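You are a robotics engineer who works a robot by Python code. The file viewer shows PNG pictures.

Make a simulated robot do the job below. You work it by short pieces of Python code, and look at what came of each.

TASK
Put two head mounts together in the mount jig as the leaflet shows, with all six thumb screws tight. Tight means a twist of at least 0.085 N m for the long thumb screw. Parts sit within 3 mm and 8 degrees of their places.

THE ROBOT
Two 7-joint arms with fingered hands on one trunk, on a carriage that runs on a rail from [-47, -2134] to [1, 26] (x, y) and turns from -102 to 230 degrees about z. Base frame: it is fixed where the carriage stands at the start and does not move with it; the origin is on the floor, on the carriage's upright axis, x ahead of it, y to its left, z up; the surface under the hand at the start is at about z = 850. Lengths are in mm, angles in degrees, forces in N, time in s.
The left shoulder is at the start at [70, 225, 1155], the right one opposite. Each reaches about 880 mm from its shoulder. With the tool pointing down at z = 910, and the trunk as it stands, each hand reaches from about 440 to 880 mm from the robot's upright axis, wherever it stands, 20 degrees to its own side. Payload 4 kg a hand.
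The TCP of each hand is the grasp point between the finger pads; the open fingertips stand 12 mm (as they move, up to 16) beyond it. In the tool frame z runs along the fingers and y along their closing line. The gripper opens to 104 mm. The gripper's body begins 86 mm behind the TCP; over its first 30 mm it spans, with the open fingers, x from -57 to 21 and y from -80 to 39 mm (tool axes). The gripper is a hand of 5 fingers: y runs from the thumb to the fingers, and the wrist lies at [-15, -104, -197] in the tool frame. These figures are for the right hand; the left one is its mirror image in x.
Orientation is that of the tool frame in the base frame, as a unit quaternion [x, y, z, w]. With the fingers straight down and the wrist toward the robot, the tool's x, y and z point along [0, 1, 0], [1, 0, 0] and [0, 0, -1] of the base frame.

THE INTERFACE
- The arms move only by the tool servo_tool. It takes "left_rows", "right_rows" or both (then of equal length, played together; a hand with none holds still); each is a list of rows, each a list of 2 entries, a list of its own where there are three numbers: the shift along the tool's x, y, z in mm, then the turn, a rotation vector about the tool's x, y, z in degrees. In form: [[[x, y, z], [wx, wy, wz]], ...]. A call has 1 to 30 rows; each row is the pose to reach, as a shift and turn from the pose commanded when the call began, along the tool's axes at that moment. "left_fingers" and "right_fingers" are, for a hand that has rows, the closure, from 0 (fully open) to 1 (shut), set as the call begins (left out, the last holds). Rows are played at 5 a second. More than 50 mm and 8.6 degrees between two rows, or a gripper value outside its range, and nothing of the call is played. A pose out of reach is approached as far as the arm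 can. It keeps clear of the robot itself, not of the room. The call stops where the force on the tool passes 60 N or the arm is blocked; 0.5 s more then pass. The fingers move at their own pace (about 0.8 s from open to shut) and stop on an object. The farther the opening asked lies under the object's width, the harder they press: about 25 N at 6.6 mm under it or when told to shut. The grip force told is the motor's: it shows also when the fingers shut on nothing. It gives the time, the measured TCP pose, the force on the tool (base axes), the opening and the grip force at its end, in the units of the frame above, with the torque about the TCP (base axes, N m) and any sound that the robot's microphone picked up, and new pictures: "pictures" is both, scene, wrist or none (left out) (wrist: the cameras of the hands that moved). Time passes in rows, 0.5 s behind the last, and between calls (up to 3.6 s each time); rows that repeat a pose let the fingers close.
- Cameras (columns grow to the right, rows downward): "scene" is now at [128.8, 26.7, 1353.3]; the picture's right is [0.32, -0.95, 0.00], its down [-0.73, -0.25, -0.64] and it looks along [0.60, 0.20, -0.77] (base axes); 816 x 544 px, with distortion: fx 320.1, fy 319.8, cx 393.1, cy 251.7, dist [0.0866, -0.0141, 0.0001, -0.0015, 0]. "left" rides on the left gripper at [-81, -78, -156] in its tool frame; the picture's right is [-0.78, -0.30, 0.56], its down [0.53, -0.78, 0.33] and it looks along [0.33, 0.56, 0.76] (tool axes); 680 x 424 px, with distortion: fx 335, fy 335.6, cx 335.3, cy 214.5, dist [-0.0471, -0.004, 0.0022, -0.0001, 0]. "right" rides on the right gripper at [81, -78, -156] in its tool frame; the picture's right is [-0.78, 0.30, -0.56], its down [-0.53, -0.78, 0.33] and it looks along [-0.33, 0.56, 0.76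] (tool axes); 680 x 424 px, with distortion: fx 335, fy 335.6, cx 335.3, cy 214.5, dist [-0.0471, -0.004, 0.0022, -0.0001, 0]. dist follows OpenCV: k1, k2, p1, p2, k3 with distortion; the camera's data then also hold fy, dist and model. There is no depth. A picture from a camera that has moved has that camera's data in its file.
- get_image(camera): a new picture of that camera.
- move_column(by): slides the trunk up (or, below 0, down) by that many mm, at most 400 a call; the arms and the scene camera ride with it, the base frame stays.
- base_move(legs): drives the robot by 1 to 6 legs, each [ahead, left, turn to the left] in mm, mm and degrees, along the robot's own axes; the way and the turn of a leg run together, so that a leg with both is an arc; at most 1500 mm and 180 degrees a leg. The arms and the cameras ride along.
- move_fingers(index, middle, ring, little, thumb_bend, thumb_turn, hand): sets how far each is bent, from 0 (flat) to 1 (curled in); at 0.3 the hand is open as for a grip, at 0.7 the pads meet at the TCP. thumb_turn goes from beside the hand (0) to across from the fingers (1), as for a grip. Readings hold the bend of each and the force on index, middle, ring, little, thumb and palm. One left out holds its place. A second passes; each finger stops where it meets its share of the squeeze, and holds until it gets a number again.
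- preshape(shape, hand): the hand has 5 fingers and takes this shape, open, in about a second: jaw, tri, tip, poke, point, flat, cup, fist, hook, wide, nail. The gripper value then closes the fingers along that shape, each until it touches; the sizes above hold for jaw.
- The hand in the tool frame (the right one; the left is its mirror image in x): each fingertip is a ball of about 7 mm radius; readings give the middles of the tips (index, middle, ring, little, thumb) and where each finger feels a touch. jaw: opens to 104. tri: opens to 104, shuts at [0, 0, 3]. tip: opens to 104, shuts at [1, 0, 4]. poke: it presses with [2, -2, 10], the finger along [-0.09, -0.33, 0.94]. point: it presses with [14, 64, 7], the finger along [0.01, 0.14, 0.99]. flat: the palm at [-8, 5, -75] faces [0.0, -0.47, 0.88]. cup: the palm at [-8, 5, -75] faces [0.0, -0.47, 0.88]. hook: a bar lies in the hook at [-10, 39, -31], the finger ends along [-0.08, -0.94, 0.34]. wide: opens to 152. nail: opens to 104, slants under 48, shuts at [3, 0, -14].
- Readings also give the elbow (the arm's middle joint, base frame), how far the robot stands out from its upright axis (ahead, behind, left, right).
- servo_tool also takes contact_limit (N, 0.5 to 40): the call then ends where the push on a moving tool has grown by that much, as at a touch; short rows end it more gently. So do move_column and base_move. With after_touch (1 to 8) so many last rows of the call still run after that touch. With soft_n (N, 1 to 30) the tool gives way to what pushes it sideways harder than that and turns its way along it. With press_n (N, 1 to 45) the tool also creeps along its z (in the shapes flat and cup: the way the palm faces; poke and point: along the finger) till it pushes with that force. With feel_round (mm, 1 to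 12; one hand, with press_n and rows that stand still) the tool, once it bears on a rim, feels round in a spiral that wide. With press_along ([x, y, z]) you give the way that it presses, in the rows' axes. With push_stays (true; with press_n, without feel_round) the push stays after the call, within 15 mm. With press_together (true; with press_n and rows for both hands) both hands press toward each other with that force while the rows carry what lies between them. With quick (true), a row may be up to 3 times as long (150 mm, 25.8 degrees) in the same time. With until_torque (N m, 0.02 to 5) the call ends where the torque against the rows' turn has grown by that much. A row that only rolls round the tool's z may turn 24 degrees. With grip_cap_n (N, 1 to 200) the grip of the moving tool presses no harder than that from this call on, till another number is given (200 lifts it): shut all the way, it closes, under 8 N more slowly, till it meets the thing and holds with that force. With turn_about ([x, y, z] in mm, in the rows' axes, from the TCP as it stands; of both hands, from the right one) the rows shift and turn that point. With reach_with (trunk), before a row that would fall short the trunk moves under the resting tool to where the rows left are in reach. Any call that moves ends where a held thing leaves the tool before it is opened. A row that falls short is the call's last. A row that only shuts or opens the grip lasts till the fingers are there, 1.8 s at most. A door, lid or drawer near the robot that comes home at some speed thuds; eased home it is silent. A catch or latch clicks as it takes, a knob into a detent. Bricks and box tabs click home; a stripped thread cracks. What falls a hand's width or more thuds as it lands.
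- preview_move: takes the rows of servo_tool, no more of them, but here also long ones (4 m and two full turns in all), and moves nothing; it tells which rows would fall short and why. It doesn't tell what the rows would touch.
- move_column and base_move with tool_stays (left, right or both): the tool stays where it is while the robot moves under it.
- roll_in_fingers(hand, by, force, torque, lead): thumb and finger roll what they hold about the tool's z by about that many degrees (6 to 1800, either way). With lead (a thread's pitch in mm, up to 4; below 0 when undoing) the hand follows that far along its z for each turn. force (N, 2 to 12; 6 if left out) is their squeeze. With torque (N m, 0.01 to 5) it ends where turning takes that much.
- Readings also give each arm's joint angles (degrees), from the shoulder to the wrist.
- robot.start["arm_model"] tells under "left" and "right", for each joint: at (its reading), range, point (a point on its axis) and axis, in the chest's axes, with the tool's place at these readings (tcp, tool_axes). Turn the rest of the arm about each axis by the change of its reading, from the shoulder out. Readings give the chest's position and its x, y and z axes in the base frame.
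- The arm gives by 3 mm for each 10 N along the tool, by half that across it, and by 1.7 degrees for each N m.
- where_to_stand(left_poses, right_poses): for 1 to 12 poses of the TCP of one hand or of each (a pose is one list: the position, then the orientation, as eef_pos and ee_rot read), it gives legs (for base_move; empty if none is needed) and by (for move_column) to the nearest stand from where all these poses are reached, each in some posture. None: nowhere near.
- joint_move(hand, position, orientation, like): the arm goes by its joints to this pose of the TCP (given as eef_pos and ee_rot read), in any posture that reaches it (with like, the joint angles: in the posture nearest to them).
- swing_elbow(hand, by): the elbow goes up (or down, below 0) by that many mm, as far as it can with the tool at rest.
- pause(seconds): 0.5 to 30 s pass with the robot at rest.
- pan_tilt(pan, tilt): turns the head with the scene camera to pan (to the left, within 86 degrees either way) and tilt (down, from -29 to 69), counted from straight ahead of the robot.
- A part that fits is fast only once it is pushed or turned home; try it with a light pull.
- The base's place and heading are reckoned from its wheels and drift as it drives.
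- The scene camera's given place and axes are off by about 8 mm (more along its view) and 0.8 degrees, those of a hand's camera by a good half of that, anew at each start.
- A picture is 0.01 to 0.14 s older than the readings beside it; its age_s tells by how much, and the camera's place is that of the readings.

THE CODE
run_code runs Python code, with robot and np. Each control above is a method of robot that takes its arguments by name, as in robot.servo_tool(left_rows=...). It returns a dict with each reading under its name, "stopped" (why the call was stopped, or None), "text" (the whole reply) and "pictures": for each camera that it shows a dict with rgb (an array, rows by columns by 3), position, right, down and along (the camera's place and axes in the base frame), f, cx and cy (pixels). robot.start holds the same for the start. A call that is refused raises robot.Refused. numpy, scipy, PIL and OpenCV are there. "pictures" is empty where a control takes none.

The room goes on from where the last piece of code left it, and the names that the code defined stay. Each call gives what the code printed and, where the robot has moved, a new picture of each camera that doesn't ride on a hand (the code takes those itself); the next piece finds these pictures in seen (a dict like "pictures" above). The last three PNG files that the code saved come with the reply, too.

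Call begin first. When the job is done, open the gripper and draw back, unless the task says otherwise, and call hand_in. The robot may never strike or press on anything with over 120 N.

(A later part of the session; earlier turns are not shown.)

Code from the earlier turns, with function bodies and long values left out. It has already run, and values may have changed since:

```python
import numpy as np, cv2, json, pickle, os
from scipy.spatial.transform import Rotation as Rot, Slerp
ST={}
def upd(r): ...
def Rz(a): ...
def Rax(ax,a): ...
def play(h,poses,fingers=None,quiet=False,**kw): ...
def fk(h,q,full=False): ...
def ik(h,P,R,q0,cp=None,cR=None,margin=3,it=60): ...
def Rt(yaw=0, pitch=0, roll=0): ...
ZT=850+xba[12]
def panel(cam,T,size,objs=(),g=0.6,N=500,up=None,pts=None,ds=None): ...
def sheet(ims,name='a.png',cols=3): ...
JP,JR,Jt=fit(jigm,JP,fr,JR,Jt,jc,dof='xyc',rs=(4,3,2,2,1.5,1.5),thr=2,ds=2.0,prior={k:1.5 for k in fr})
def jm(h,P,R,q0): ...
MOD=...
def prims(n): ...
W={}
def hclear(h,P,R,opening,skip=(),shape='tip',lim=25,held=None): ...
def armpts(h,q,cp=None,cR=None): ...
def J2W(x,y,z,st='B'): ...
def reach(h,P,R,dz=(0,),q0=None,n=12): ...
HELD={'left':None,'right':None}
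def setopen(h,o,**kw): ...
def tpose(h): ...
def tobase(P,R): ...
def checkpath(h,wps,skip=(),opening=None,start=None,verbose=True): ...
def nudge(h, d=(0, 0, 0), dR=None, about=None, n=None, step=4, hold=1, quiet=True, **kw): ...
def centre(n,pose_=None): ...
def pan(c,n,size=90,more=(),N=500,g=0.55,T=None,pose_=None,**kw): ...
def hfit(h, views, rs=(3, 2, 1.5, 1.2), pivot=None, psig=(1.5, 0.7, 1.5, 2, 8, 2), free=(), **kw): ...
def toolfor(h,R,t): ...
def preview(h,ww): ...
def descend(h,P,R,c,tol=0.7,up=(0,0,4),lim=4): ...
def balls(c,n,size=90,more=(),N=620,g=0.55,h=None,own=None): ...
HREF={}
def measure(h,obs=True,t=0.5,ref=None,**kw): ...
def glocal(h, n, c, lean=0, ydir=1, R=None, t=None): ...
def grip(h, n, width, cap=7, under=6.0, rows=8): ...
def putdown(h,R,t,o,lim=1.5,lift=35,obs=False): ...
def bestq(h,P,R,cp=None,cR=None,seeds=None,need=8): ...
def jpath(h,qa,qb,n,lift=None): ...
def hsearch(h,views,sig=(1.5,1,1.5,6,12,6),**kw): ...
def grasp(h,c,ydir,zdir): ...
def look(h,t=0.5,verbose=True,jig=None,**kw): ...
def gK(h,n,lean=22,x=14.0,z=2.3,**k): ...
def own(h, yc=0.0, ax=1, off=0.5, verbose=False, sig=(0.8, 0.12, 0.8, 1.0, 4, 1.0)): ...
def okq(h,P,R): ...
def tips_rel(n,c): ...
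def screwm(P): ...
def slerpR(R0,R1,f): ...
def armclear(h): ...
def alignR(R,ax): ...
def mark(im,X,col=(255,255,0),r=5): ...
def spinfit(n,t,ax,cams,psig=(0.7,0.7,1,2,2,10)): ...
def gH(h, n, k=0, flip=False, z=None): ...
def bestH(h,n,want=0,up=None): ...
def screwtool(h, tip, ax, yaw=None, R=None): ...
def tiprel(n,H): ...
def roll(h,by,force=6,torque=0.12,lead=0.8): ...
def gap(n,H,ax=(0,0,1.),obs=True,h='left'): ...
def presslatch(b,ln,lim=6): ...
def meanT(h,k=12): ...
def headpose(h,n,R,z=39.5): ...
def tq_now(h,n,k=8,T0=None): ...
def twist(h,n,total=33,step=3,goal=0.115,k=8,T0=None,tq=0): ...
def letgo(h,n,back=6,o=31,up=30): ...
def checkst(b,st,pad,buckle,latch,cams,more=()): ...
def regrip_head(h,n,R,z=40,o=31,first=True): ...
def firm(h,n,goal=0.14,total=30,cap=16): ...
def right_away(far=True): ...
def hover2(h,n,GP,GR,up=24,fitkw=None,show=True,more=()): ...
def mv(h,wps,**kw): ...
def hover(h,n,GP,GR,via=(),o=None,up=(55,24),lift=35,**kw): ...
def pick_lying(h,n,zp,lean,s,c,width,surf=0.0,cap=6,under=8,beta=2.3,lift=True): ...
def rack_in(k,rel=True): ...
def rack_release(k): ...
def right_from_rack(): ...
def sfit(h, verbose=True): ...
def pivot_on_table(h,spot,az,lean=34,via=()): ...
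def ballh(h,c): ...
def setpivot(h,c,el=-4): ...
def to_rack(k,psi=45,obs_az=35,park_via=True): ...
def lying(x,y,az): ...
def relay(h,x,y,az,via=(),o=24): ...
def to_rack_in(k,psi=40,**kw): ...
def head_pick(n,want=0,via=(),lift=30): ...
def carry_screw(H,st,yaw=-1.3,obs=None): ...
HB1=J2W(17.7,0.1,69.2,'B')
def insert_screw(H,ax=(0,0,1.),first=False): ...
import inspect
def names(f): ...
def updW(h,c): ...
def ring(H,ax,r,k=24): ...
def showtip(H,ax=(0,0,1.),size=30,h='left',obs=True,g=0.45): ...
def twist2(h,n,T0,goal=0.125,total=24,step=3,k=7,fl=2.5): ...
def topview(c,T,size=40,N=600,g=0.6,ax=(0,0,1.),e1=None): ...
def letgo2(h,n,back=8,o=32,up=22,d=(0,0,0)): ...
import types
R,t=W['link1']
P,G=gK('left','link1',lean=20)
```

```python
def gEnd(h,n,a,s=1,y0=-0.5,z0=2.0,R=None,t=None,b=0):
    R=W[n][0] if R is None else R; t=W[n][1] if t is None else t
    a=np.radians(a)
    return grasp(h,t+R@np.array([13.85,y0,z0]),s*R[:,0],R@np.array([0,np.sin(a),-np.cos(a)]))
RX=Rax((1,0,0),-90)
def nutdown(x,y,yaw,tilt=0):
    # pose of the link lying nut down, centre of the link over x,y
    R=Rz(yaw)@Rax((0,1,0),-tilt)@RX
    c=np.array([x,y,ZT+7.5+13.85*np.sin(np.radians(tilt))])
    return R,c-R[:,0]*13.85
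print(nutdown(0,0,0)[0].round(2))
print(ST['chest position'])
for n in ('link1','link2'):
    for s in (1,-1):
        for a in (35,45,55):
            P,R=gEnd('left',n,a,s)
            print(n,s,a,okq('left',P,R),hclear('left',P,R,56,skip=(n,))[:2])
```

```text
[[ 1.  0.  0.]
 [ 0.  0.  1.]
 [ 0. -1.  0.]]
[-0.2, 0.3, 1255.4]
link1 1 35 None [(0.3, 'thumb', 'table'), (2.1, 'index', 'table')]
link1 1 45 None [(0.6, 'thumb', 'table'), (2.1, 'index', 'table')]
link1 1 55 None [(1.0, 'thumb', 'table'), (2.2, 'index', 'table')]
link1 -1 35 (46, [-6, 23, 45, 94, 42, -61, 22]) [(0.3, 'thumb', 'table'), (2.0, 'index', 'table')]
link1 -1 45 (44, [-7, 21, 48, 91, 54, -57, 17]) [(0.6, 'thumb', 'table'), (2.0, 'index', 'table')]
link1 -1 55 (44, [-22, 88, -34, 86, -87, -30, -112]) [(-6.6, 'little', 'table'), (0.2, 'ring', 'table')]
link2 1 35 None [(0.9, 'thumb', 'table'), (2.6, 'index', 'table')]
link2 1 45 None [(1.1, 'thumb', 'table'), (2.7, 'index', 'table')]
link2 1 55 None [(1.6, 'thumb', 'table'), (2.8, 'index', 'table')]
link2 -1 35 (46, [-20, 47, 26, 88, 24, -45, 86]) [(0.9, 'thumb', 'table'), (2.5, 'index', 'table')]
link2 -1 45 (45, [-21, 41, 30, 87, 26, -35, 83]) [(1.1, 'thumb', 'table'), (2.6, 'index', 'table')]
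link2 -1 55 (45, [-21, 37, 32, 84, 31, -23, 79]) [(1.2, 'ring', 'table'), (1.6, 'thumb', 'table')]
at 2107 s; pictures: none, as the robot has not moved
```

```python
def gN(h,n,lean=20,x=14.0,up=2.3,R=None,t=None,s=1):
    # body pinch of a link lying nut down (local -y is up)
    R=W[n][0] if R is None else R; t=W[n][1] if t is None else t
    a=np.radians(lean)
    return grasp(h,t+R@np.array([x,-up,0]),s*R[:,2],R@np.array([-np.sin(a),np.cos(a),0]))
res=[]
for (x,y) in ((470,600),(520,580),(470,680),(540,640),(590,300),(590,220)):
    for psi in (-130,-115,-100,-85,-70):
        R,t=nutdown(x,y,psi,5)
        P,G=gEnd('left','link1',45,-1,R=R,t=t+[0,0,1]); a=okq('left',P,G); ca=hclear('left',P,G,56,skip=('link1','link2'))[:3]
        R,t=nutdown(x,y,psi,9.5)
        P2,G2=gN('left','link1',R=R,t=t); b=okq('left',P2,G2)
        print(x,y,psi,a,b,[c for c in ca if c[1] not in ('thumb','index') or c[2]!='table'][:1])
for st in 'AB':
    R=JR@RX; t=J2W(45.5,0,61.5,st)
    for lean in (10,20,30):
        P,G=gN('left','link1',lean=lean,R=R,t=t); print(st,lean,okq('left',P,G),hclear('left',P,G,24,skip=('link1',))[:4])
```

```text
470 600 -130 (28, [72, 59, -105, 75, 42, -87, 65]) (49, [-1, 57, 13, 72, 86, -66, -73]) [(-2.7, 'wrist', 'screw2')]
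470 600 -115 (24, [72, 53, -105, 62, 51, -91, 69]) (56, [-10, 78, -9, 79, 104, -35, -52]) [(8.8, 'index2', 'table')]
470 600 -100 (26, [63, 3, 84, 46, -120, -71, 29]) (58, [30, 88, -62, 86, 89, -20, -15]) [(8.8, 'index2', 'table')]
470 600 -85 (14, [62, 33, -59, 16, 26, -101, 60]) (54, [-12, 81, -12, 90, 56, -32, 21]) [(8.8, 'index2', 'table')]
470 600 -70 None (51, [-7, 78, -14, 93, 42, -44, 42]) [(5.7, 'cam', 'leaf')]
520 580 -130 (29, [73, 50, -105, 64, 44, -86, 62]) (60, [15, 65, -16, 67, 97, -55, -70]) [(8.8, 'index2', 'table')]
520 580 -115 (25, [72, 43, -104, 47, 53, -90, 64]) (69, [10, 69, -19, 75, 90, -43, -46]) [(8.8, 'index2', 'table')]
520 580 -100 (16, [63, 29, -58, 18, 18, -96, 53]) (63, [9, 72, -22, 81, 73, -37, -15]) [(-0.4, 'cam', 'leaf')]
520 580 -85 None (59, [9, 71, -22, 85, 52, -42, 14]) [(-23.4, 'cam', 'leaf')]
520 580 -70 None (57, [11, 67, -21, 87, 39, -53, 34]) [(-35.7, 'cam', 'leaf')]
470 680 -130 (39, [69, 61, -102, 63, 41, -76, 56]) (45, [22, 71, -27, 47, 118, -60, -93]) [(8.8, 'index2', 'table')]
470 680 -115 (33, [69, 53, -101, 46, 50, -82, 57]) (51, [8, 74, -19, 58, 113, -46, -72]) [(8.8, 'index2', 'table')]
470 680 -100 (5, [63, 34, -50, 7, 11, -83, 45]) (63, [-3, 75, -10, 67, 97, -37, -45]) [(8.8, 'index2', 'table')]
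470 680 -85 None (64, [8, 83, -33, 73, 83, -26, -8]) [(8.8, 'index2', 'table')]
470 680 -70 None (64, [18, 83, -44, 77, 59, -31, 29]) [(-1.0, 'cam', 'leaf')]
540 640 -130 (38, [71, 47, -102, 47, 45, -77, 52]) (41, [33, 59, -18, 43, 94, -65, -85]) [(8.8, 'index2', 'table')]
540 640 -115 (10, [63, 29, -52, 12, 9, -79, 41]) (53, [24, 62, -17, 55, 90, -53, -62]) [(8.8, 'index2', 'table')]
540 640 -100 None (61, [20, 65, -20, 63, 80, -44, -35]) [(-22.6, 'cam', 'leaf')]
540 640 -85 None (67, [18, 66, -22, 69, 62, -43, -6]) [(-45.7, 'cam', 'leaf')]
540 640 -70 None (70, [39, 73, -57, 72, 53, -40, 30]) [(-57.9, 'cam', 'leaf')]
590 300 -130 (15, [76, 15, -111, 50, 59, -100, 74]) (51, [33, 51, -41, 93, 57, -52, -17]) [(-12.2, 'cam', 'screw6')]
590 300 -115 (12, [73, 8, -108, 29, 63, -103, 73]) (48, [31, 49, -40, 96, 42, -56, 6]) [(8.8, 'index2', 'table')]
590 300 -100 None (46, [31, 46, -41, 98, 29, -64, 25]) [(8.8, 'index2', 'table')]
590 300 -85 None (46, [47, 50, -64, 98, 27, -69, 53]) [(8.8, 'index2', 'table')]
590 300 -70 None (44, [73, 48, -100, 96, 35, -71, 83]) [(8.8, 'index2', 'table')]
590 220 -130 (12, [75, 4, -111, 42, 61, -103, 76]) (48, [35, 43, -46, 96, 46, -56, -5]) [(-13.1, 'cam', 'screw3')]
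590 220 -115 (5, [69, -9, -85, 7, 39, -104, 67]) (45, [34, 41, -46, 99, 32, -62, 15]) [(8.8, 'index2', 'table')]
590 220 -100 None (44, [35, 38, -48, 100, 22, -71, 33]) [(8.8, 'index2', 'table')]
590 220 -85 None (45, [74, 42, -102, 98, 33, -68, 77]) [(8.8, 'index2', 'table')]
590 220 -70 None (37, [74, 38, -101, 95, 36, -78, 89]) [(8.8, 'index2', 'table')]
A 10 (29, [11, 72, -25, 115, 38, -60, 36]) [(-0.7, 'little', 'screw2'), (1.9, 'ring', 'screw2'), (3.8, 'thumb', 'jig'), (4.4, 'index', 'link3')]
A 20 (26, [16, 69, -32, 118, 27, -69, 37]) [(3.8, 'thumb', 'jig'), (4.3, 'index', 'link3'), (5.4, 'index', 'jig'), (6.2, 'thumb', 'link3')]
A 30 (25, [23, 66, -42, 119, 17, -77, 38]) [(3.8, 'thumb', 'jig'), (4.3, 'index', 'link3'), (5.5, 'index', 'jig'), (6.2, 'thumb', 'link3')]
B 10 (20, [36, 48, -55, 124, 21, -88, 54]) [(-1.2, 'little', 'screw1'), (1.3, 'ring', 'screw1'), (3.8, 'thumb', 'jig'), (4.3, 'index', 'link4')]
B 20 (22, [80, 46, -107, 122, 30, -86, 80]) [(3.8, 'thumb', 'jig'), (4.3, 'index', 'link4'), (5.4, 'index', 'jig'), (5.8, 'thumb', 'link4')]
B 30 (20, [82, 39, -112, 120, 31, -95, 80]) [(3.8, 'thumb', 'jig'), (4.3, 'index', 'link4'), (5.5, 'index', 'jig'), (5.8, 'thumb', 'link4')]
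at 2107 s; pictures: none, as the robot has not moved
```

```python
n='link1'
GP,GR=gEnd('left',n,45,-1)
print(tpose('left')[0])
mv('left',[(np.array([490,330,1060.]),Rt(5)),(np.array([470,520,1040.]),slerpR(Rt(5),GR,0.7))])
hover('left',n,GP,GR,o=58,lift=0,up=(70,30))
```

```text
[ 490.7  270.9 1003.2]
  path: near [] margin 16 q [36, 109, -61, 113, 57, -16, 89] 
  path: near [] margin 18 q [98, 106, -129, 99, 24, -6, 121] 
loc 755 left n 731 d [ 1.2   1.31 -0.36  0.   -0.03  0.02] sd 0.1 tcp [449.5  582.36 932.31]
  path: near [] margin 1 q [115, 106, -146, 95, -2, -5, 143] IKFAIL (array([449., 586., 892.]), array([ 115.,  106., -146.,   95.,   -2.,   -5.,  143.]))
Traceback (most recent call last):
  File "code251", line 5, in <module>
    hover('left',n,GP,GR,o=58,lift=0,up=(70,30))
    ~~~~~^^^^^^^^^^^^^^^^^^^^^^^^^^^^^^^^^^^^^^^
  File "code177", line 17, in hover
    return hover2(h,n,GP,GR,up[1],**kw)
  File "code177", line 3, in hover2
    move(h,[(GP+[0,0,up],GR)],step=8); c2=look(h)
    ~~~~^^^^^^^^^^^^^^^^^^^^^^^^^^^^^
  File "code56", line 4, in move
    settle(0.5); return _move1(h,wps,**kw)
                        ~~~~~~^^^^^^^^^^^^
RuntimeError: path not clear
at 2114 s; pictures: scene
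```

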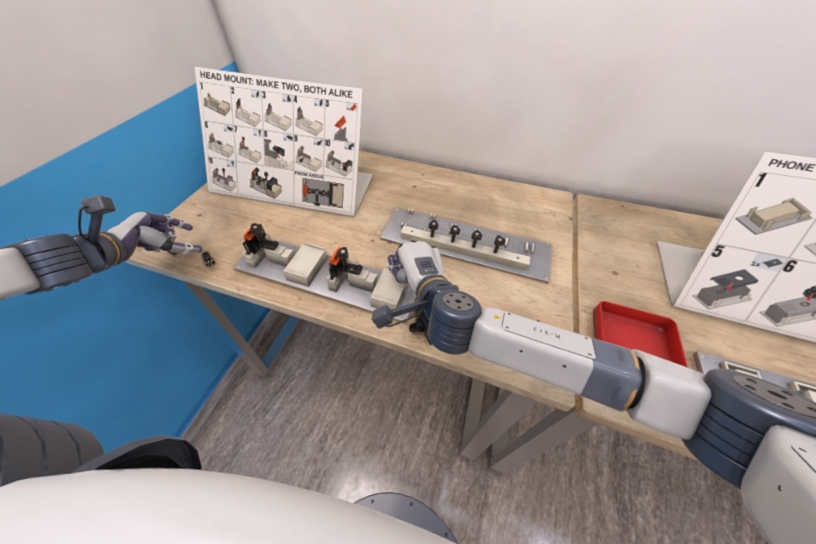

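```python
print(ST['left_joint angles'],ST['left_elbow'],ST['chest position'])
nudge('left',(0,0,25),step=8)
r=robot.swing_elbow(hand='left',by=-80); upd(r); print(r['stopped'],ST['left_joint angles'],ST['left_elbow'],ST['left_eef_pos'],armclear('left'))
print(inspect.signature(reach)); reach('left',*tpose('left'))
```

```text
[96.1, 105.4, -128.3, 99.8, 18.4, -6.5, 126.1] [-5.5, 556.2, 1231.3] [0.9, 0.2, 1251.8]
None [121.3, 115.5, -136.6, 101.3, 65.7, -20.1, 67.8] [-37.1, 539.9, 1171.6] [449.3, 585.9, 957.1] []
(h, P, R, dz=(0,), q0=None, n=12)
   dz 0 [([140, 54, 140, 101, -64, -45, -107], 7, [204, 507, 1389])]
at 2117 s; pictures: scene
```

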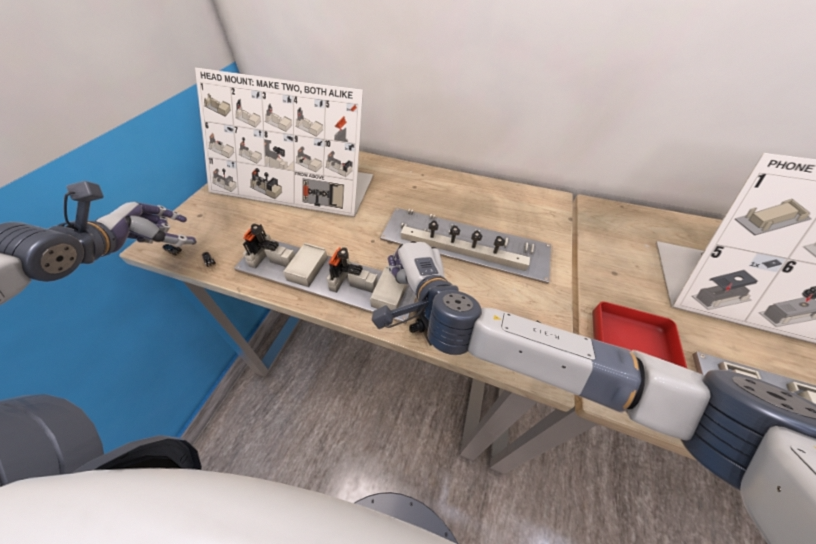

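```python
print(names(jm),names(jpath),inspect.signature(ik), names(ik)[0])
P,R=tpose('left')
for Pn in ([450,586,1080],[400,560,1100],[480,520,1100]):
    print(Pn,bestq('left',np.array(Pn,float),R)[:3])
    print(preview('left',[(np.array(Pn,float),R)]))
```

```text
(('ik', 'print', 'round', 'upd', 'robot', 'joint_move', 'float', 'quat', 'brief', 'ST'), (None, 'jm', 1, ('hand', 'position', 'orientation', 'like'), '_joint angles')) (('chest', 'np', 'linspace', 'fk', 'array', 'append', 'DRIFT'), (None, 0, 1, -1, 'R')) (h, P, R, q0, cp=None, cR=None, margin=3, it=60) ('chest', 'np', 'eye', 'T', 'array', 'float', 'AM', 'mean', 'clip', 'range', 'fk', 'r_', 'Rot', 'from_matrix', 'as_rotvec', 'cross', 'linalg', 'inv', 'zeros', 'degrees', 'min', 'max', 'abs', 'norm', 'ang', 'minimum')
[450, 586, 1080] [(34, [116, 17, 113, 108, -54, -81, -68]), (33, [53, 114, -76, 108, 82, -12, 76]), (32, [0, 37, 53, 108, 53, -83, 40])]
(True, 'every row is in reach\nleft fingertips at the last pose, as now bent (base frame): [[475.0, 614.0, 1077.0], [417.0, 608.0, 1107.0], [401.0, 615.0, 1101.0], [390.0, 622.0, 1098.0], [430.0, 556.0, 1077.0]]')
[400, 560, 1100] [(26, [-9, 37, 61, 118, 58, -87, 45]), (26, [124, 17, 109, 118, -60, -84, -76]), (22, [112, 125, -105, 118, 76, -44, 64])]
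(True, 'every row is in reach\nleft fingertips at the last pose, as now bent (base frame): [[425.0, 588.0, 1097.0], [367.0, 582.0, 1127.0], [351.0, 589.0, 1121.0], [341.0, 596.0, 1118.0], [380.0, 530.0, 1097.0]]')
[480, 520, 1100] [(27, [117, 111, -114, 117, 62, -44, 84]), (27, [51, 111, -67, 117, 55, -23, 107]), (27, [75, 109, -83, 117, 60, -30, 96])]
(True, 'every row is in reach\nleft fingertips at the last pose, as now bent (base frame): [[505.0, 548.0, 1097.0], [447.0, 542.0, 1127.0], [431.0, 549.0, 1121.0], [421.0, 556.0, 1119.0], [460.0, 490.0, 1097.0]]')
at 2117 s; pictures: scene
```

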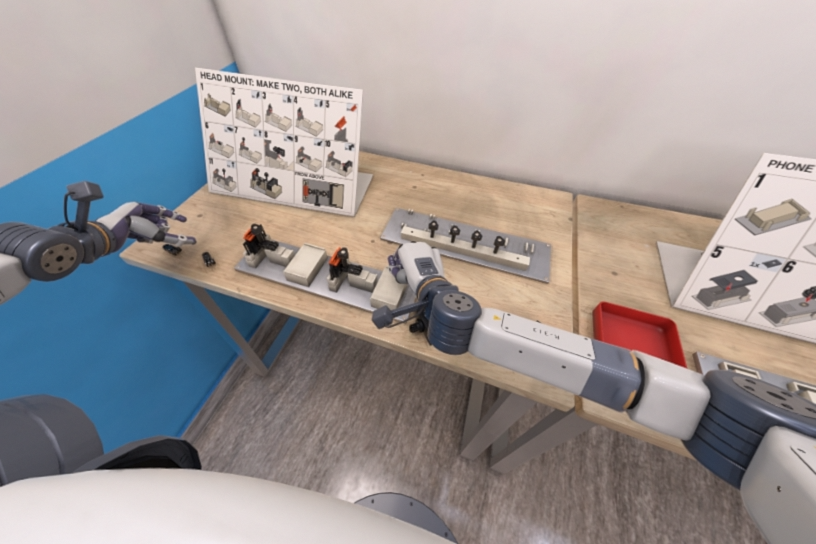

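```python
Pn=np.array([450,586,1090.])
r=play('left',[tobase(P+(Pn-P)*f,R) for f in np.linspace(0.15,1,7)])
qa=np.array(ST['left_joint angles']); print(qa)
qb=np.array([0,37,53,108,53,-83,40.])
out=jpath('left',qa,qb,9)
for o in out: print([np.round(x,0).tolist() if np.ndim(x)==1 else '' for x in o] if isinstance(o,tuple) else o)
```

```text
t=2118.9 stop=None | left p=[450.5, 585.5, 1090.5] F=[0.1, -0.8, 0.7] T=[-0.01, 0.01, 0.0] open=57.7 grip=0.0 ff=[0.0, 0.0, 0.0, 0.0, 0.0, 0.0]
[ 117.3  116.2 -110.9  108.5   75.4  -41.8   64.3]
[[-0.521  0.683  0.513]
 [ 0.638  0.71  -0.297]
 [-0.567  0.173 -0.806]]
[[-0.429  0.764  0.483]
 [ 0.786  0.578 -0.217]
 [-0.445  0.287 -0.849]]
[[-0.314  0.822  0.476]
 [ 0.873  0.446 -0.195]
 [-0.372  0.354 -0.858]]
[[-0.21   0.851  0.481]
 [ 0.907  0.353 -0.228]
 [-0.364  0.389 -0.846]]
[[-0.148  0.859  0.49 ]
 [ 0.898  0.325 -0.298]
 [-0.415  0.396 -0.819]]
[[-0.15   0.852  0.502]
 [ 0.848  0.372 -0.377]
 [-0.507  0.369 -0.779]]
[[-0.227  0.824  0.518]
 [ 0.758  0.484 -0.437]
 [-0.612  0.294 -0.735]]
[[-0.372  0.754  0.541]
 [ 0.62   0.636 -0.459]
 [-0.69   0.164 -0.704]]
at 2119 s; pictures: scene
```

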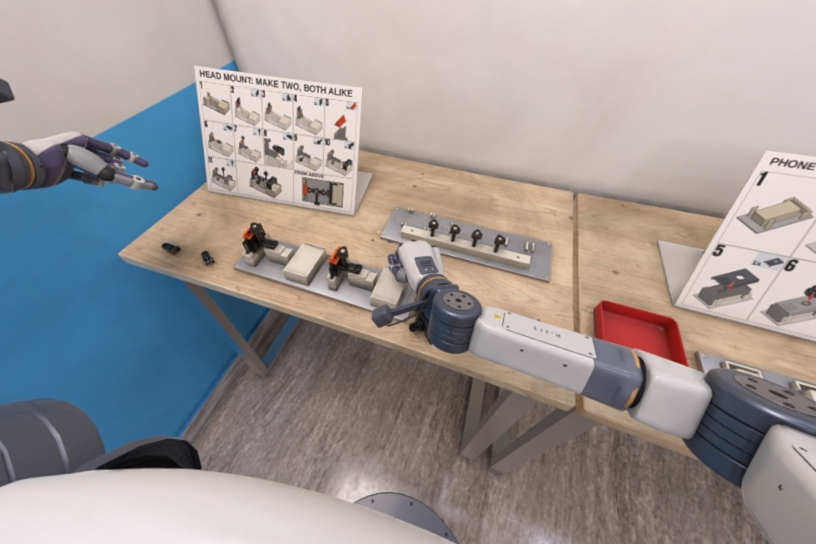

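```python
print(type(out),len(out))
for f in np.linspace(0,1,9):
    q=qa+(qb-qa)*f
    X=armpts('left',q)
    o=fk('left',q)
    print(q.round(0), type(X), [np.round(x,0).tolist() for x in o if np.shape(x)==(3,)] )
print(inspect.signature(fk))
```

```text
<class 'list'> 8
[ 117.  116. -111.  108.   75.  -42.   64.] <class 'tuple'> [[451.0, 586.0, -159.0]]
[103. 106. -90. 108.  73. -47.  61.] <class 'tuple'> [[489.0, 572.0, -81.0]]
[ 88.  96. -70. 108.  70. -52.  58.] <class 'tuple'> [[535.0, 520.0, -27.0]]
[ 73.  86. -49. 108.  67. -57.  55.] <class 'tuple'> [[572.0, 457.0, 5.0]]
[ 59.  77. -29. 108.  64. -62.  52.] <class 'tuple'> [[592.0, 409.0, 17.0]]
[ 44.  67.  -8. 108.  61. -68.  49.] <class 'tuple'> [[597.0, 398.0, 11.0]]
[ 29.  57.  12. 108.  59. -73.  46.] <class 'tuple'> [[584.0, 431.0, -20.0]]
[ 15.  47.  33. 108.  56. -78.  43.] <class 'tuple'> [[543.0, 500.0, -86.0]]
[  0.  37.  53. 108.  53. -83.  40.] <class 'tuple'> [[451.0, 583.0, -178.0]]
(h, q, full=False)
at 2119 s; pictures: none, as the robot has not moved
```

```python
try:
    jm('left',Pn,R,qb)
except Exception as e: print(e)
print(ST['left_joint angles'])
```

```text
jm [-11.  46.  53. 108.  60. -75.  48.] 0.0 36
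t=2124.5 stop=None | left p=[450.4, 586.1, 1090.7] F=[-0.2, -0.3, 0.3] T=[0.02, -0.04, 0.01] open=57.7 grip=0.1 ff=[0.1, 0.0, 0.0, 0.1, 0.0, 0.1]
[-27.5, 53.3, 54.8, 108.5, 66.2, -62.3, 55.0]
[-27.5, 53.3, 54.8, 108.5, 66.2, -62.3, 55.0]
at 2124 s; pictures: scene
```

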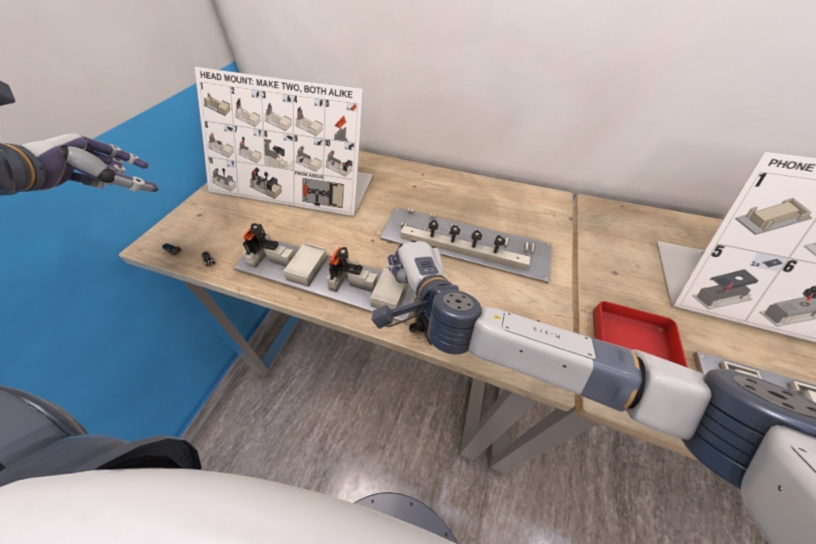

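```python
hover('left',n,GP,GR,o=58,lift=0,up=(70,30))
print(W[n])
```

```text
path: near [] margin 36 q [-16, 33, 45, 99, 57, -56, 34] 
loc 756 left n 737 d [ 0.02 -0.05 -0.42  0.03 -0.07 -0.04] sd 0.1 tcp [449.51 584.96 929.85]
  path: near [] margin 41 q [-22, 37, 38, 95, 62, -44, 35] 
loc 757 left n 763 d [ 0.52  0.64  1.58  0.   -0.03  0.05] sd 0.08 tcp [447.54 584.95 892.93]
link1 fit n=468 good=0.17 rms=0.17 t=[459.89 594.8  857.91] eul=[   0.1   -0.  -127. ] sd=[0.21 0.18 0.3  1.27 1.22 0.72]
[-25.1, 39.6, 36.5, 95.3, 63.0, -40.2, 37.9]
(array([[-0.602,  0.798, -0.001],
       [-0.798, -0.602,  0.001],
       [ 0.   ,  0.002,  1.   ]]), array([459.894, 594.805, 857.913]))
at 2130 s; pictures: scene, a.png
```

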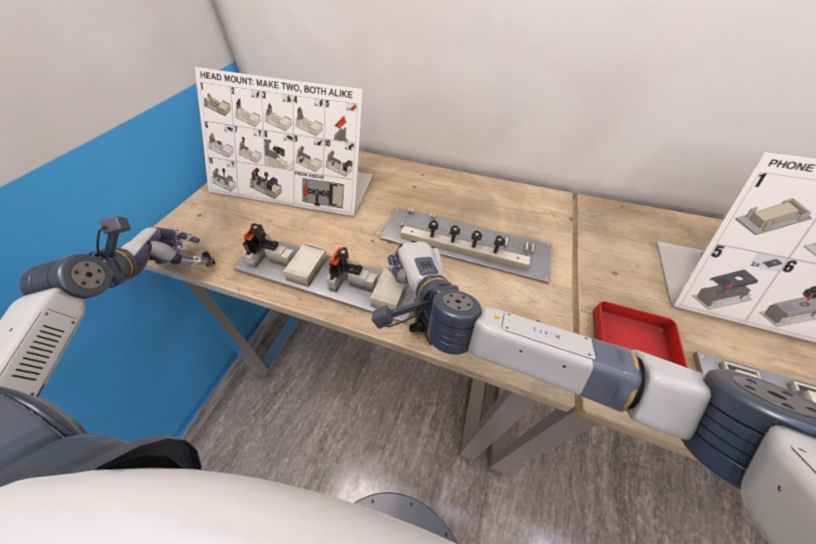

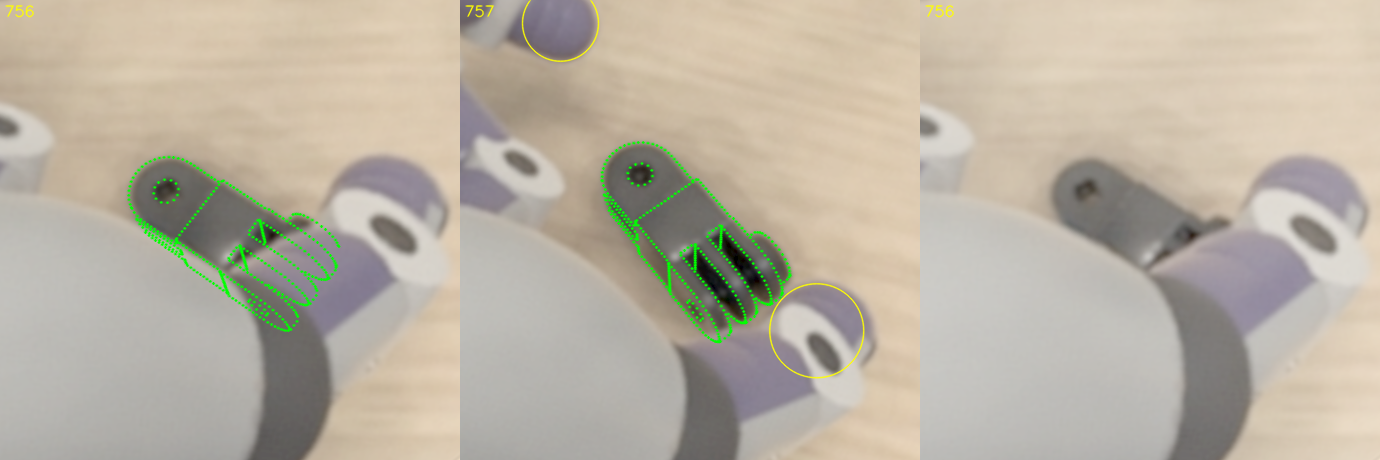

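```python
setopen('left',52)
GP,GR=gEnd('left',n,45,-1,y0=-0.3,z0=4.5)
c=look('left',verbose=False)
descend('left',GP,GR,c)
def tipsloc(n,c,h='left'):
    R,t=W[n]; X=[c['tp']+c['tR']@np.array(ST[h+'_fingertips'][i]) for i in (0,4)]
    print('   tips in part',[(R.T@(x-t)).round(1).tolist() for x in X],'heights',[round(x[2]-ZT,1) for x in X],'F',ST[h+'_mean force'])
c=look('left',verbose=False); tipsloc(n,c)
r=nudge('left',(0,0,-4),step=0.7,contact_limit=1.5,hold=0); print(r['stopped'])
c=look('left',verbose=False); tipsloc(n,c)
sheet([balls(c,n,80,N=560)],'a.png',1)
```

```text
servo 759 n 846 err [ 0.59 -0.09 -4.17] 0.29
   servo 760 n 857 err [-0.59  0.57  0.08] 0.26
   servo 761 n 851 err [-0.28 -0.52 -0.06] 0.27
   tips in part [[-18.7, -0.7, 3.5], [46.5, -1.8, 4.7]] heights [np.float64(10.8), np.float64(12.1)] F [-0.18, 0.16, -0.27]
t=2138.8 stop=stopped in row 6 (left hand): the force on the tool changed by as much as was asked | left p=[450.7, 587.8, 861.3] F=[-0.3, -0.2, 1.4] T=[-0.01, 0.0, -0.02] open=51.9 grip=0.2 ff=[0.1, 0.0, 0.0, 0.0, 0.2, 0.0]
stopped in row 6 (left hand): the force on the tool changed by as much as was asked; the commanded pose now lies on the row's line, as far along as the tool got
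   tips in part [[-18.5, -0.9, 0.6], [46.7, -2.1, 1.9]] heights [np.float64(8.0), np.float64(9.3)] F [-0.35, -0.07, 0.52]
at 2139 s; pictures: scene, a.png
```

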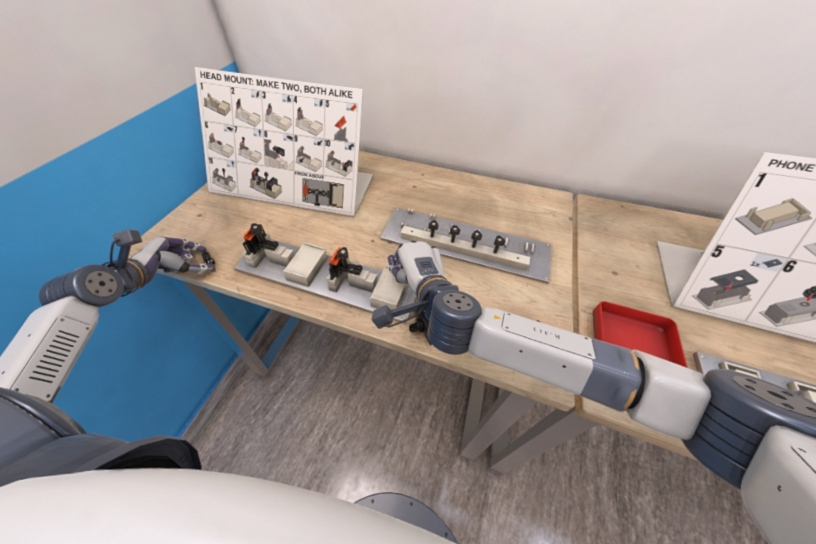

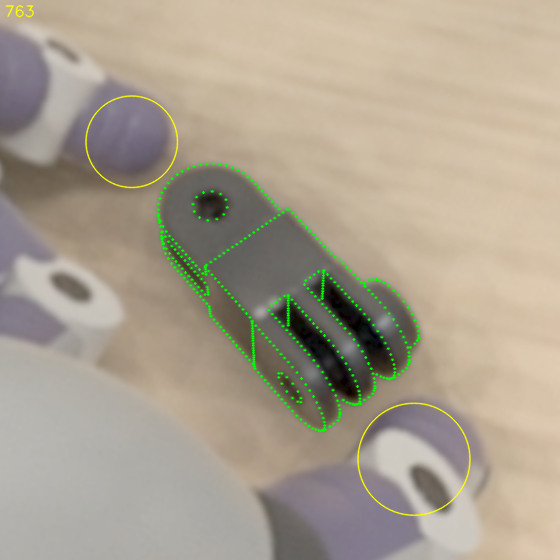

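```python
R,t=W[n]
nudge('left',R@np.array([0,1.1,0.5]),n=2)
c=look('left',verbose=False); tipsloc(n,c)
grip('left',n,42.7,cap=5,under=7)
c=measure.c; tipsloc(n,c)
nudge('left',(0,0,12),step=4)
c=own('left',yc=0.0,ax=1) if False else None
measure('left',obs=False,verbose=True)
sheet([balls(measure.c,n,80,N=560)],'a.png',1); print(ST['left_finger forces'])
```

```text
tips in part [[-19.5, 1.0, 0.7], [45.7, -0.2, 1.9]] heights [np.float64(8.0), np.float64(9.3)] F [0.41, -0.01, -0.37]
t=2142.5 stop=None | left p=[450.6, 587.0, 862.0] F=[-0.8, -0.1, 0.7] T=[0.01, 0.02, 0.0] open=37.1 grip=4.9 ff=[4.4, 0.1, 0.0, 0.1, 4.5, 0.0]
   mean F [-0.02, 0.06, 0.09]
   tips [-0.8, 26.0, 3.6] [0.1, -28.5, 3.0] ['left_touch: [[-0.1, 20.0, 3.1], -, -, -, [0.3, -22.3, 3.5]]']
   tips in part [[-13.7, 1.2, 2.0], [40.8, 0.3, 1.8]] heights [np.float64(9.3), np.float64(9.2)] F [-0.02, 0.06, 0.09]
hfit link1 good 0.12 pinch in part [12.31  0.2   1.47] change rot [-0.  -1.1 -0. ] pos [-0.34  0.    0.08] sd [0.35 0.08 0.67 0.3  2.46 0.28] {}
[4.4, 0.0, 0.0, 0.0, 4.2, 0.0]
at 2144 s; pictures: scene, a.png
```

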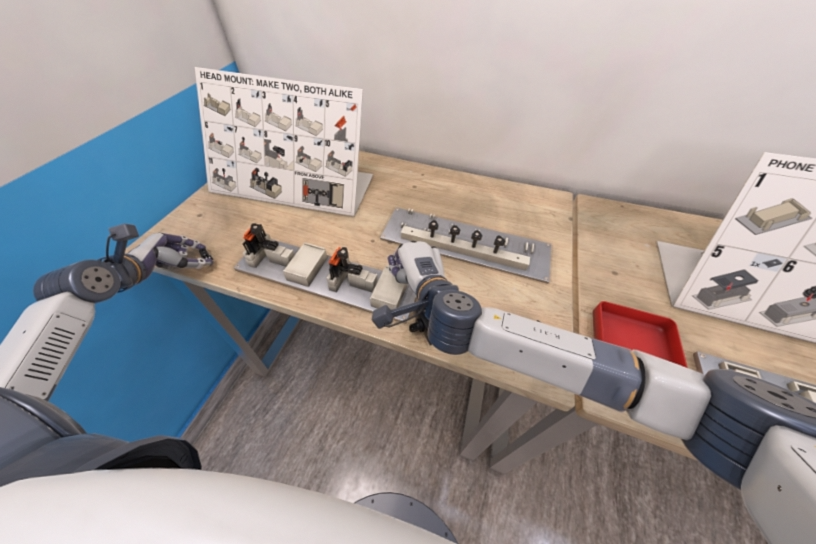

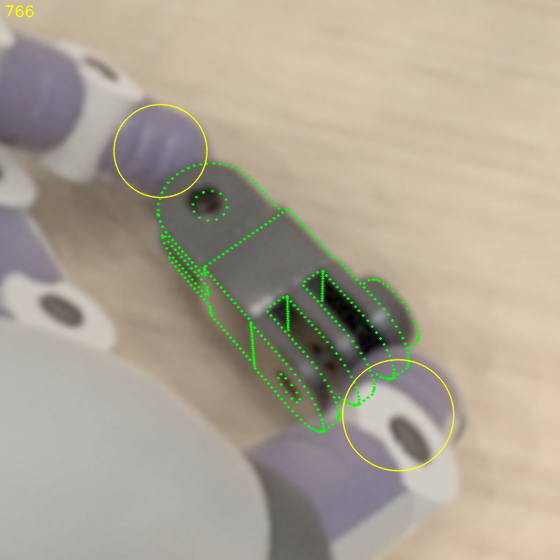

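```python
c=measure.c
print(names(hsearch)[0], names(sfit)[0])
hsearch('left',[c] ,sig=(1.2,0.6,1.2,3,10,3)) if False else None
try:
    hsearch('left',[(c,c)],sig=(1.2,0.6,1.2,3,10,3))
except Exception as e:
    print('ERR',repr(e))
import dis
print([ (i.opname,i.argrepr) for i in dis.get_instructions(measure) if i.argrepr][:80])
```

```text
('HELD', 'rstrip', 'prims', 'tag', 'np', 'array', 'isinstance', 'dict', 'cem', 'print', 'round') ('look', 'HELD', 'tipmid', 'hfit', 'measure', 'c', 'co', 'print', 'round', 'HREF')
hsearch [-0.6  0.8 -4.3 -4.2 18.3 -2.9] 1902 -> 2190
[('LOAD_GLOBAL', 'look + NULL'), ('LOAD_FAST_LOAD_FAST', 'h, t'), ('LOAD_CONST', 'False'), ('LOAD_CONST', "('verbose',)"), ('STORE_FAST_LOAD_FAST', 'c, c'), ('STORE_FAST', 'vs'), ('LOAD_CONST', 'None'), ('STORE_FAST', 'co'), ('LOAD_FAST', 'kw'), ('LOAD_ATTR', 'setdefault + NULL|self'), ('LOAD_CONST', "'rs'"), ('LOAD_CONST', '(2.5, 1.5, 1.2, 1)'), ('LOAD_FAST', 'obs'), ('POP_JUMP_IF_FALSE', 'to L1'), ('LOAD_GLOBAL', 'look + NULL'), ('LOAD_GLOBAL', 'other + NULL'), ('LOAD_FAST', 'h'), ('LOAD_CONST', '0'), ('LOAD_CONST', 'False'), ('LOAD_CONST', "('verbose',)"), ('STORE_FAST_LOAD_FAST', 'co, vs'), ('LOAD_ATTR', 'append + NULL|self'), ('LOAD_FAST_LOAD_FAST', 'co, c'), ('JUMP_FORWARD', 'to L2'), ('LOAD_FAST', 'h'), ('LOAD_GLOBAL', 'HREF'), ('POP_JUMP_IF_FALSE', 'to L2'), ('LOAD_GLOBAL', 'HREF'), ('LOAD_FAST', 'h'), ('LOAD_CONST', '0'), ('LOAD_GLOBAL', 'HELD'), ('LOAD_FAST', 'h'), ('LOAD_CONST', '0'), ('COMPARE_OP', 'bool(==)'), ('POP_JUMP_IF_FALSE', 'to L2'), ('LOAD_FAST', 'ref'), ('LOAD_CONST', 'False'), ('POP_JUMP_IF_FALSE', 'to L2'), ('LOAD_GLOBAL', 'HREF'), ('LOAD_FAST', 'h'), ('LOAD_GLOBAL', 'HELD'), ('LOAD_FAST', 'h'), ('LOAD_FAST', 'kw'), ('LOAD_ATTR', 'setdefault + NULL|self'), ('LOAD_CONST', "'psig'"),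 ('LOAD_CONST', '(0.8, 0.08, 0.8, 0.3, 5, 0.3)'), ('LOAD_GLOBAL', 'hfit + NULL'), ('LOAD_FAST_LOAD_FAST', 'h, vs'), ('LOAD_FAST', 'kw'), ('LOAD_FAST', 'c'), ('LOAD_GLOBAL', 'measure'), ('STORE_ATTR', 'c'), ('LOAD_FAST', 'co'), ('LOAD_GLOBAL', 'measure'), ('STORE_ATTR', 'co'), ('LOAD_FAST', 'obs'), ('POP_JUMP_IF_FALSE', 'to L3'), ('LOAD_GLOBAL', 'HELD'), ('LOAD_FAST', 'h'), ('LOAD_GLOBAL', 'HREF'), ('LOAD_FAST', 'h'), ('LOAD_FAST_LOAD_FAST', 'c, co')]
at 2144 s; pictures: none, as the robot has not moved
```

```python
def hrot(H,deg,piv=(0,0,3.3),ax=(0,1,0)):
    n,Rh,th=H; D=Rax(ax,deg); piv=np.array(piv,float)
    return (n,D@Rh,piv+D@(th-piv))
ims=[];cands=[]
for a in (-12,0,12,22):
    HELD['left']=hrot(HREF['left'],a)
    hfit('left',[(c,c)],rs=(2.5,1.5,1.2,1),verbose=True,psig=(1.0,0.7,1.0,2,5,2))
    cands.append(HELD['left']); updW('left',c); ims.append(pan(c,n,60,N=500,g=0.45))
ims.append(panel(c,centre(n),60,g=0.45,N=500))
sheet(ims,'a.png',3)
```

```text
hfit link1 good 0.16 pinch in part [12.75  0.24  1.11] change rot [-0.6  6.1 -0.8] pos [-0.54  0.44 -0.26] sd [0.36 0.38 0.74 1.73 2.08 0.94] {}
hfit link1 good 0.17 pinch in part [12.75  0.23  1.23] change rot [-0.4 -2.3 -0.8] pos [-0.48  0.45 -0.13] sd [0.36 0.37 0.76 1.72 2.07 0.92] {}
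hfit link1 good 0.11 pinch in part [12.22  0.28  1.6 ] change rot [ 0.1 -2.   0.2] pos [-0.16 -0.09  0.15] sd [0.41 0.48 0.76 1.42 3.94 1.13] {}
hfit link1 good 0.06 pinch in part [12.29  0.12  1.4 ] change rot [ 0.3 -1.1  0.6] pos [-0.38 -0.02  0.24] sd [0.43 0.55 0.82 1.69 4.03 1.23] {}
at 2144 s; pictures: a.png
```

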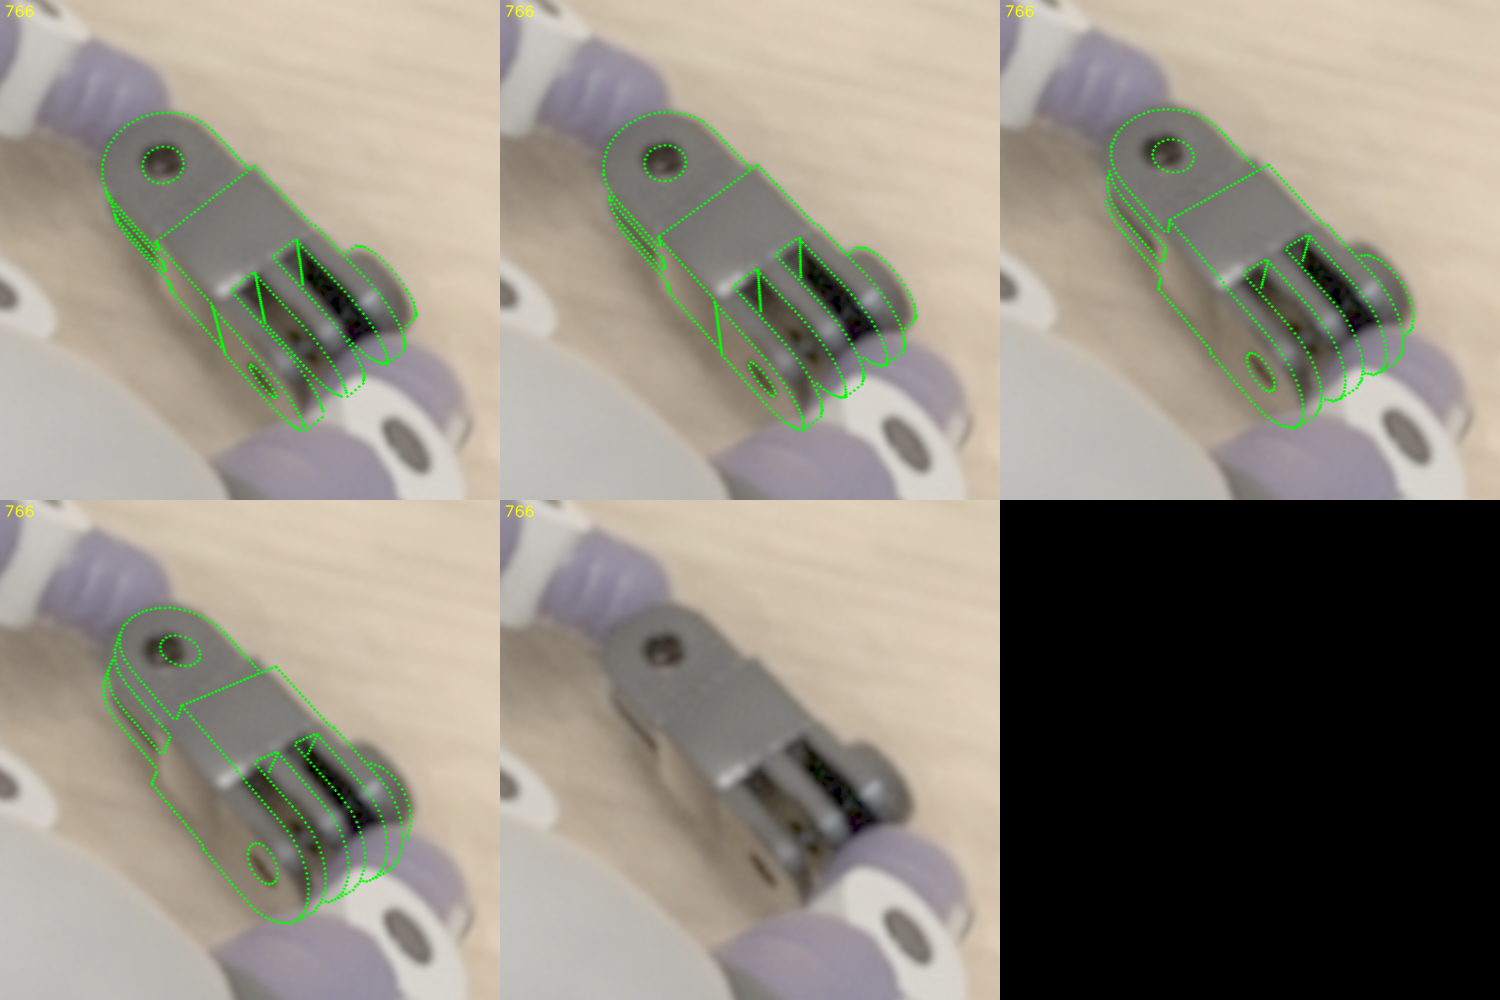

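```python
HELD['left']=cands[0]; HREF['left']=cands[0]
P0,R0=tpose('left')
for (x,y,psi) in ((525,625,-130),(520,630,-140),(500,640,-145)):
    RL,tL=nutdown(x,y,psi,7)
    P1,R1=toolfor('left',RL,tL)
    wps=[(P0+[0,0,50],R0),((P0+P1)/2+[0,0,70],slerpR(R0,R1,0.5)),(P1+[0,0,45],R1),(P1+[0,0,10],R1)]
    print(x,y,psi,okq('left',P1,R1),hclear('left',P1,R1,52,skip=('link1',))[:4])
    checkpath('left',wps); print(preview('left',wps)[1][:200])
```

```text
525 625 -130 (33, [71, 46, -104, 50, 45, -82, 50]) [(-3.5, 'index', 'table'), (3.6, 'index2', 'table'), (4.6, 'thumb', 'table'), (17.2, 'index3', 'table')]
  path: near [(7.5, 'index', 'table'), (9.0, 'held', 'table')] margin 20 q [52, 45, -57, 51, 14, -91, 37] 
every row is in reach
left fingertips at the last pose, as now bent (base frame): [[542.0, 645.0, 865.0], [559.0, 602.0, 913.0], [556.0, 605.0, 931.0], [554.0, 607.0, 944.0], [509.0, 604.0, 872.0]]
520 630 -140 (36, [71, 53, -104, 62, 39, -79, 50]) [(-3.5, 'index', 'table'), (3.6, 'index2', 'table'), (4.6, 'thumb', 'table'), (8.2, 'wrist', 'screw2')]
  path: near [(7.5, 'index', 'table'), (9.0, 'held', 'table')] margin 24 q [43, 50, -50, 63, 10, -88, 32] 
every row is in reach
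left fingertips at the last pose, as now bent (base frame): [[540.0, 646.0, 865.0], [549.0, 601.0, 913.0], [547.0, 605.0, 931.0], [545.0, 607.0, 944.0], [500.0, 612.0, 872.0]]
500 640 -145 None [(-8.6, 'wrist', 'screw2'), (-3.5, 'index', 'table'), (-0.0, 'cam', 'base1'), (-0.0, 'cam', 'jig')]
  path: near [(0.9, 'wrist', 'screw2'), (3.8, 'cam', 'base1'), (5.3, 'cam', 'jig'), (8.9, 'fore', 'screw2'), (10.0, 'cam', 'latch2')] margin 26 q [36, 55, -44, 72, 9, -85, 29] 
every row is in reach
left fingertips at the last pose, as now bent (base frame): [[521.0, 655.0, 865.0], [527.0, 609.0, 913.0], [524.0, 613.0, 931.0], [523.0, 615.0, 944.0], [478.0, 624.0, 872.0]]
at 2144 s; pictures: scene
```

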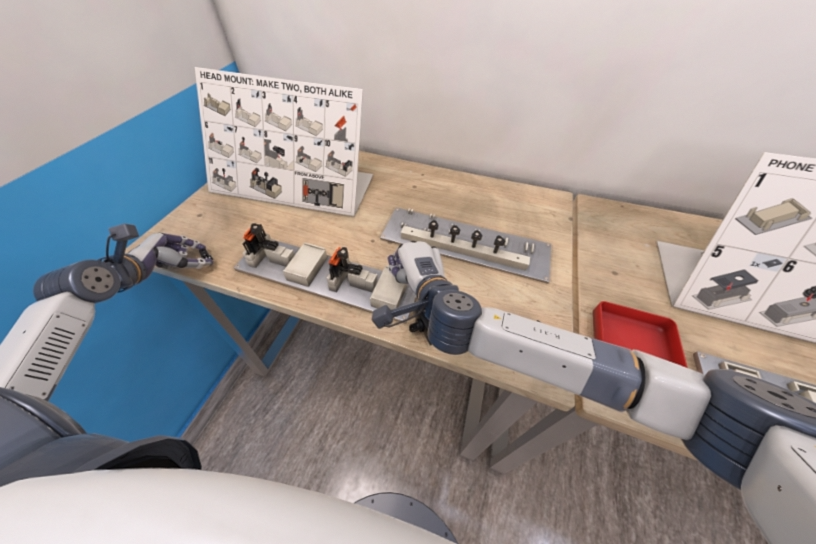

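```python
RL,tL=nutdown(530,640,-130,1); tL=tL+[0,0,3.6]
P1,R1=toolfor('left',RL,tL)
print(okq('left',P1,R1),hclear('left',P1,R1,52,skip=('link1',))[:4])
wps=[(P0+[0,0,60],R0),((P0+P1)/2+[0,0,85],slerpR(R0,R1,0.5)),(P1+[0,0,60],R1)]
mv('left',wps,step=20,astep=6)
print(ST['left_joint angles'],armclear('left'),ST['left_finger forces'])
measure('left',obs=False,verbose=True,psig=(1.0,0.5,1.0,2,6,2))
sheet([balls(measure.c,n,80,N=560)],'a.png',1)
```

```text
(34, [70, 47, -104, 49, 40, -81, 55]) [(2.2, 'index', 'table'), (2.9, 'thumb', 'table'), (10.2, 'index2', 'table'), (15.6, 'thumb2', 'table')]
  path: near [] margin 20 q [51, 49, -53, 59, 9, -95, 36] 
[46.3, 46.0, -41.5, 59.3, 0.4, -94.9, 32.2] [(56.3, 'fore', 'screw2')] [4.7, 0.0, 0.1, 0.2, 4.3, 0.0]
hfit link1 good 0.25 pinch in part [13.01  0.88  0.64] change rot [-0.2  5.3  0.2] pos [ 0.13  0.26 -0.79] sd [0.34 0.33 0.68 1.61 1.3  0.9 ] {}
at 2150 s; pictures: scene, a.png
```

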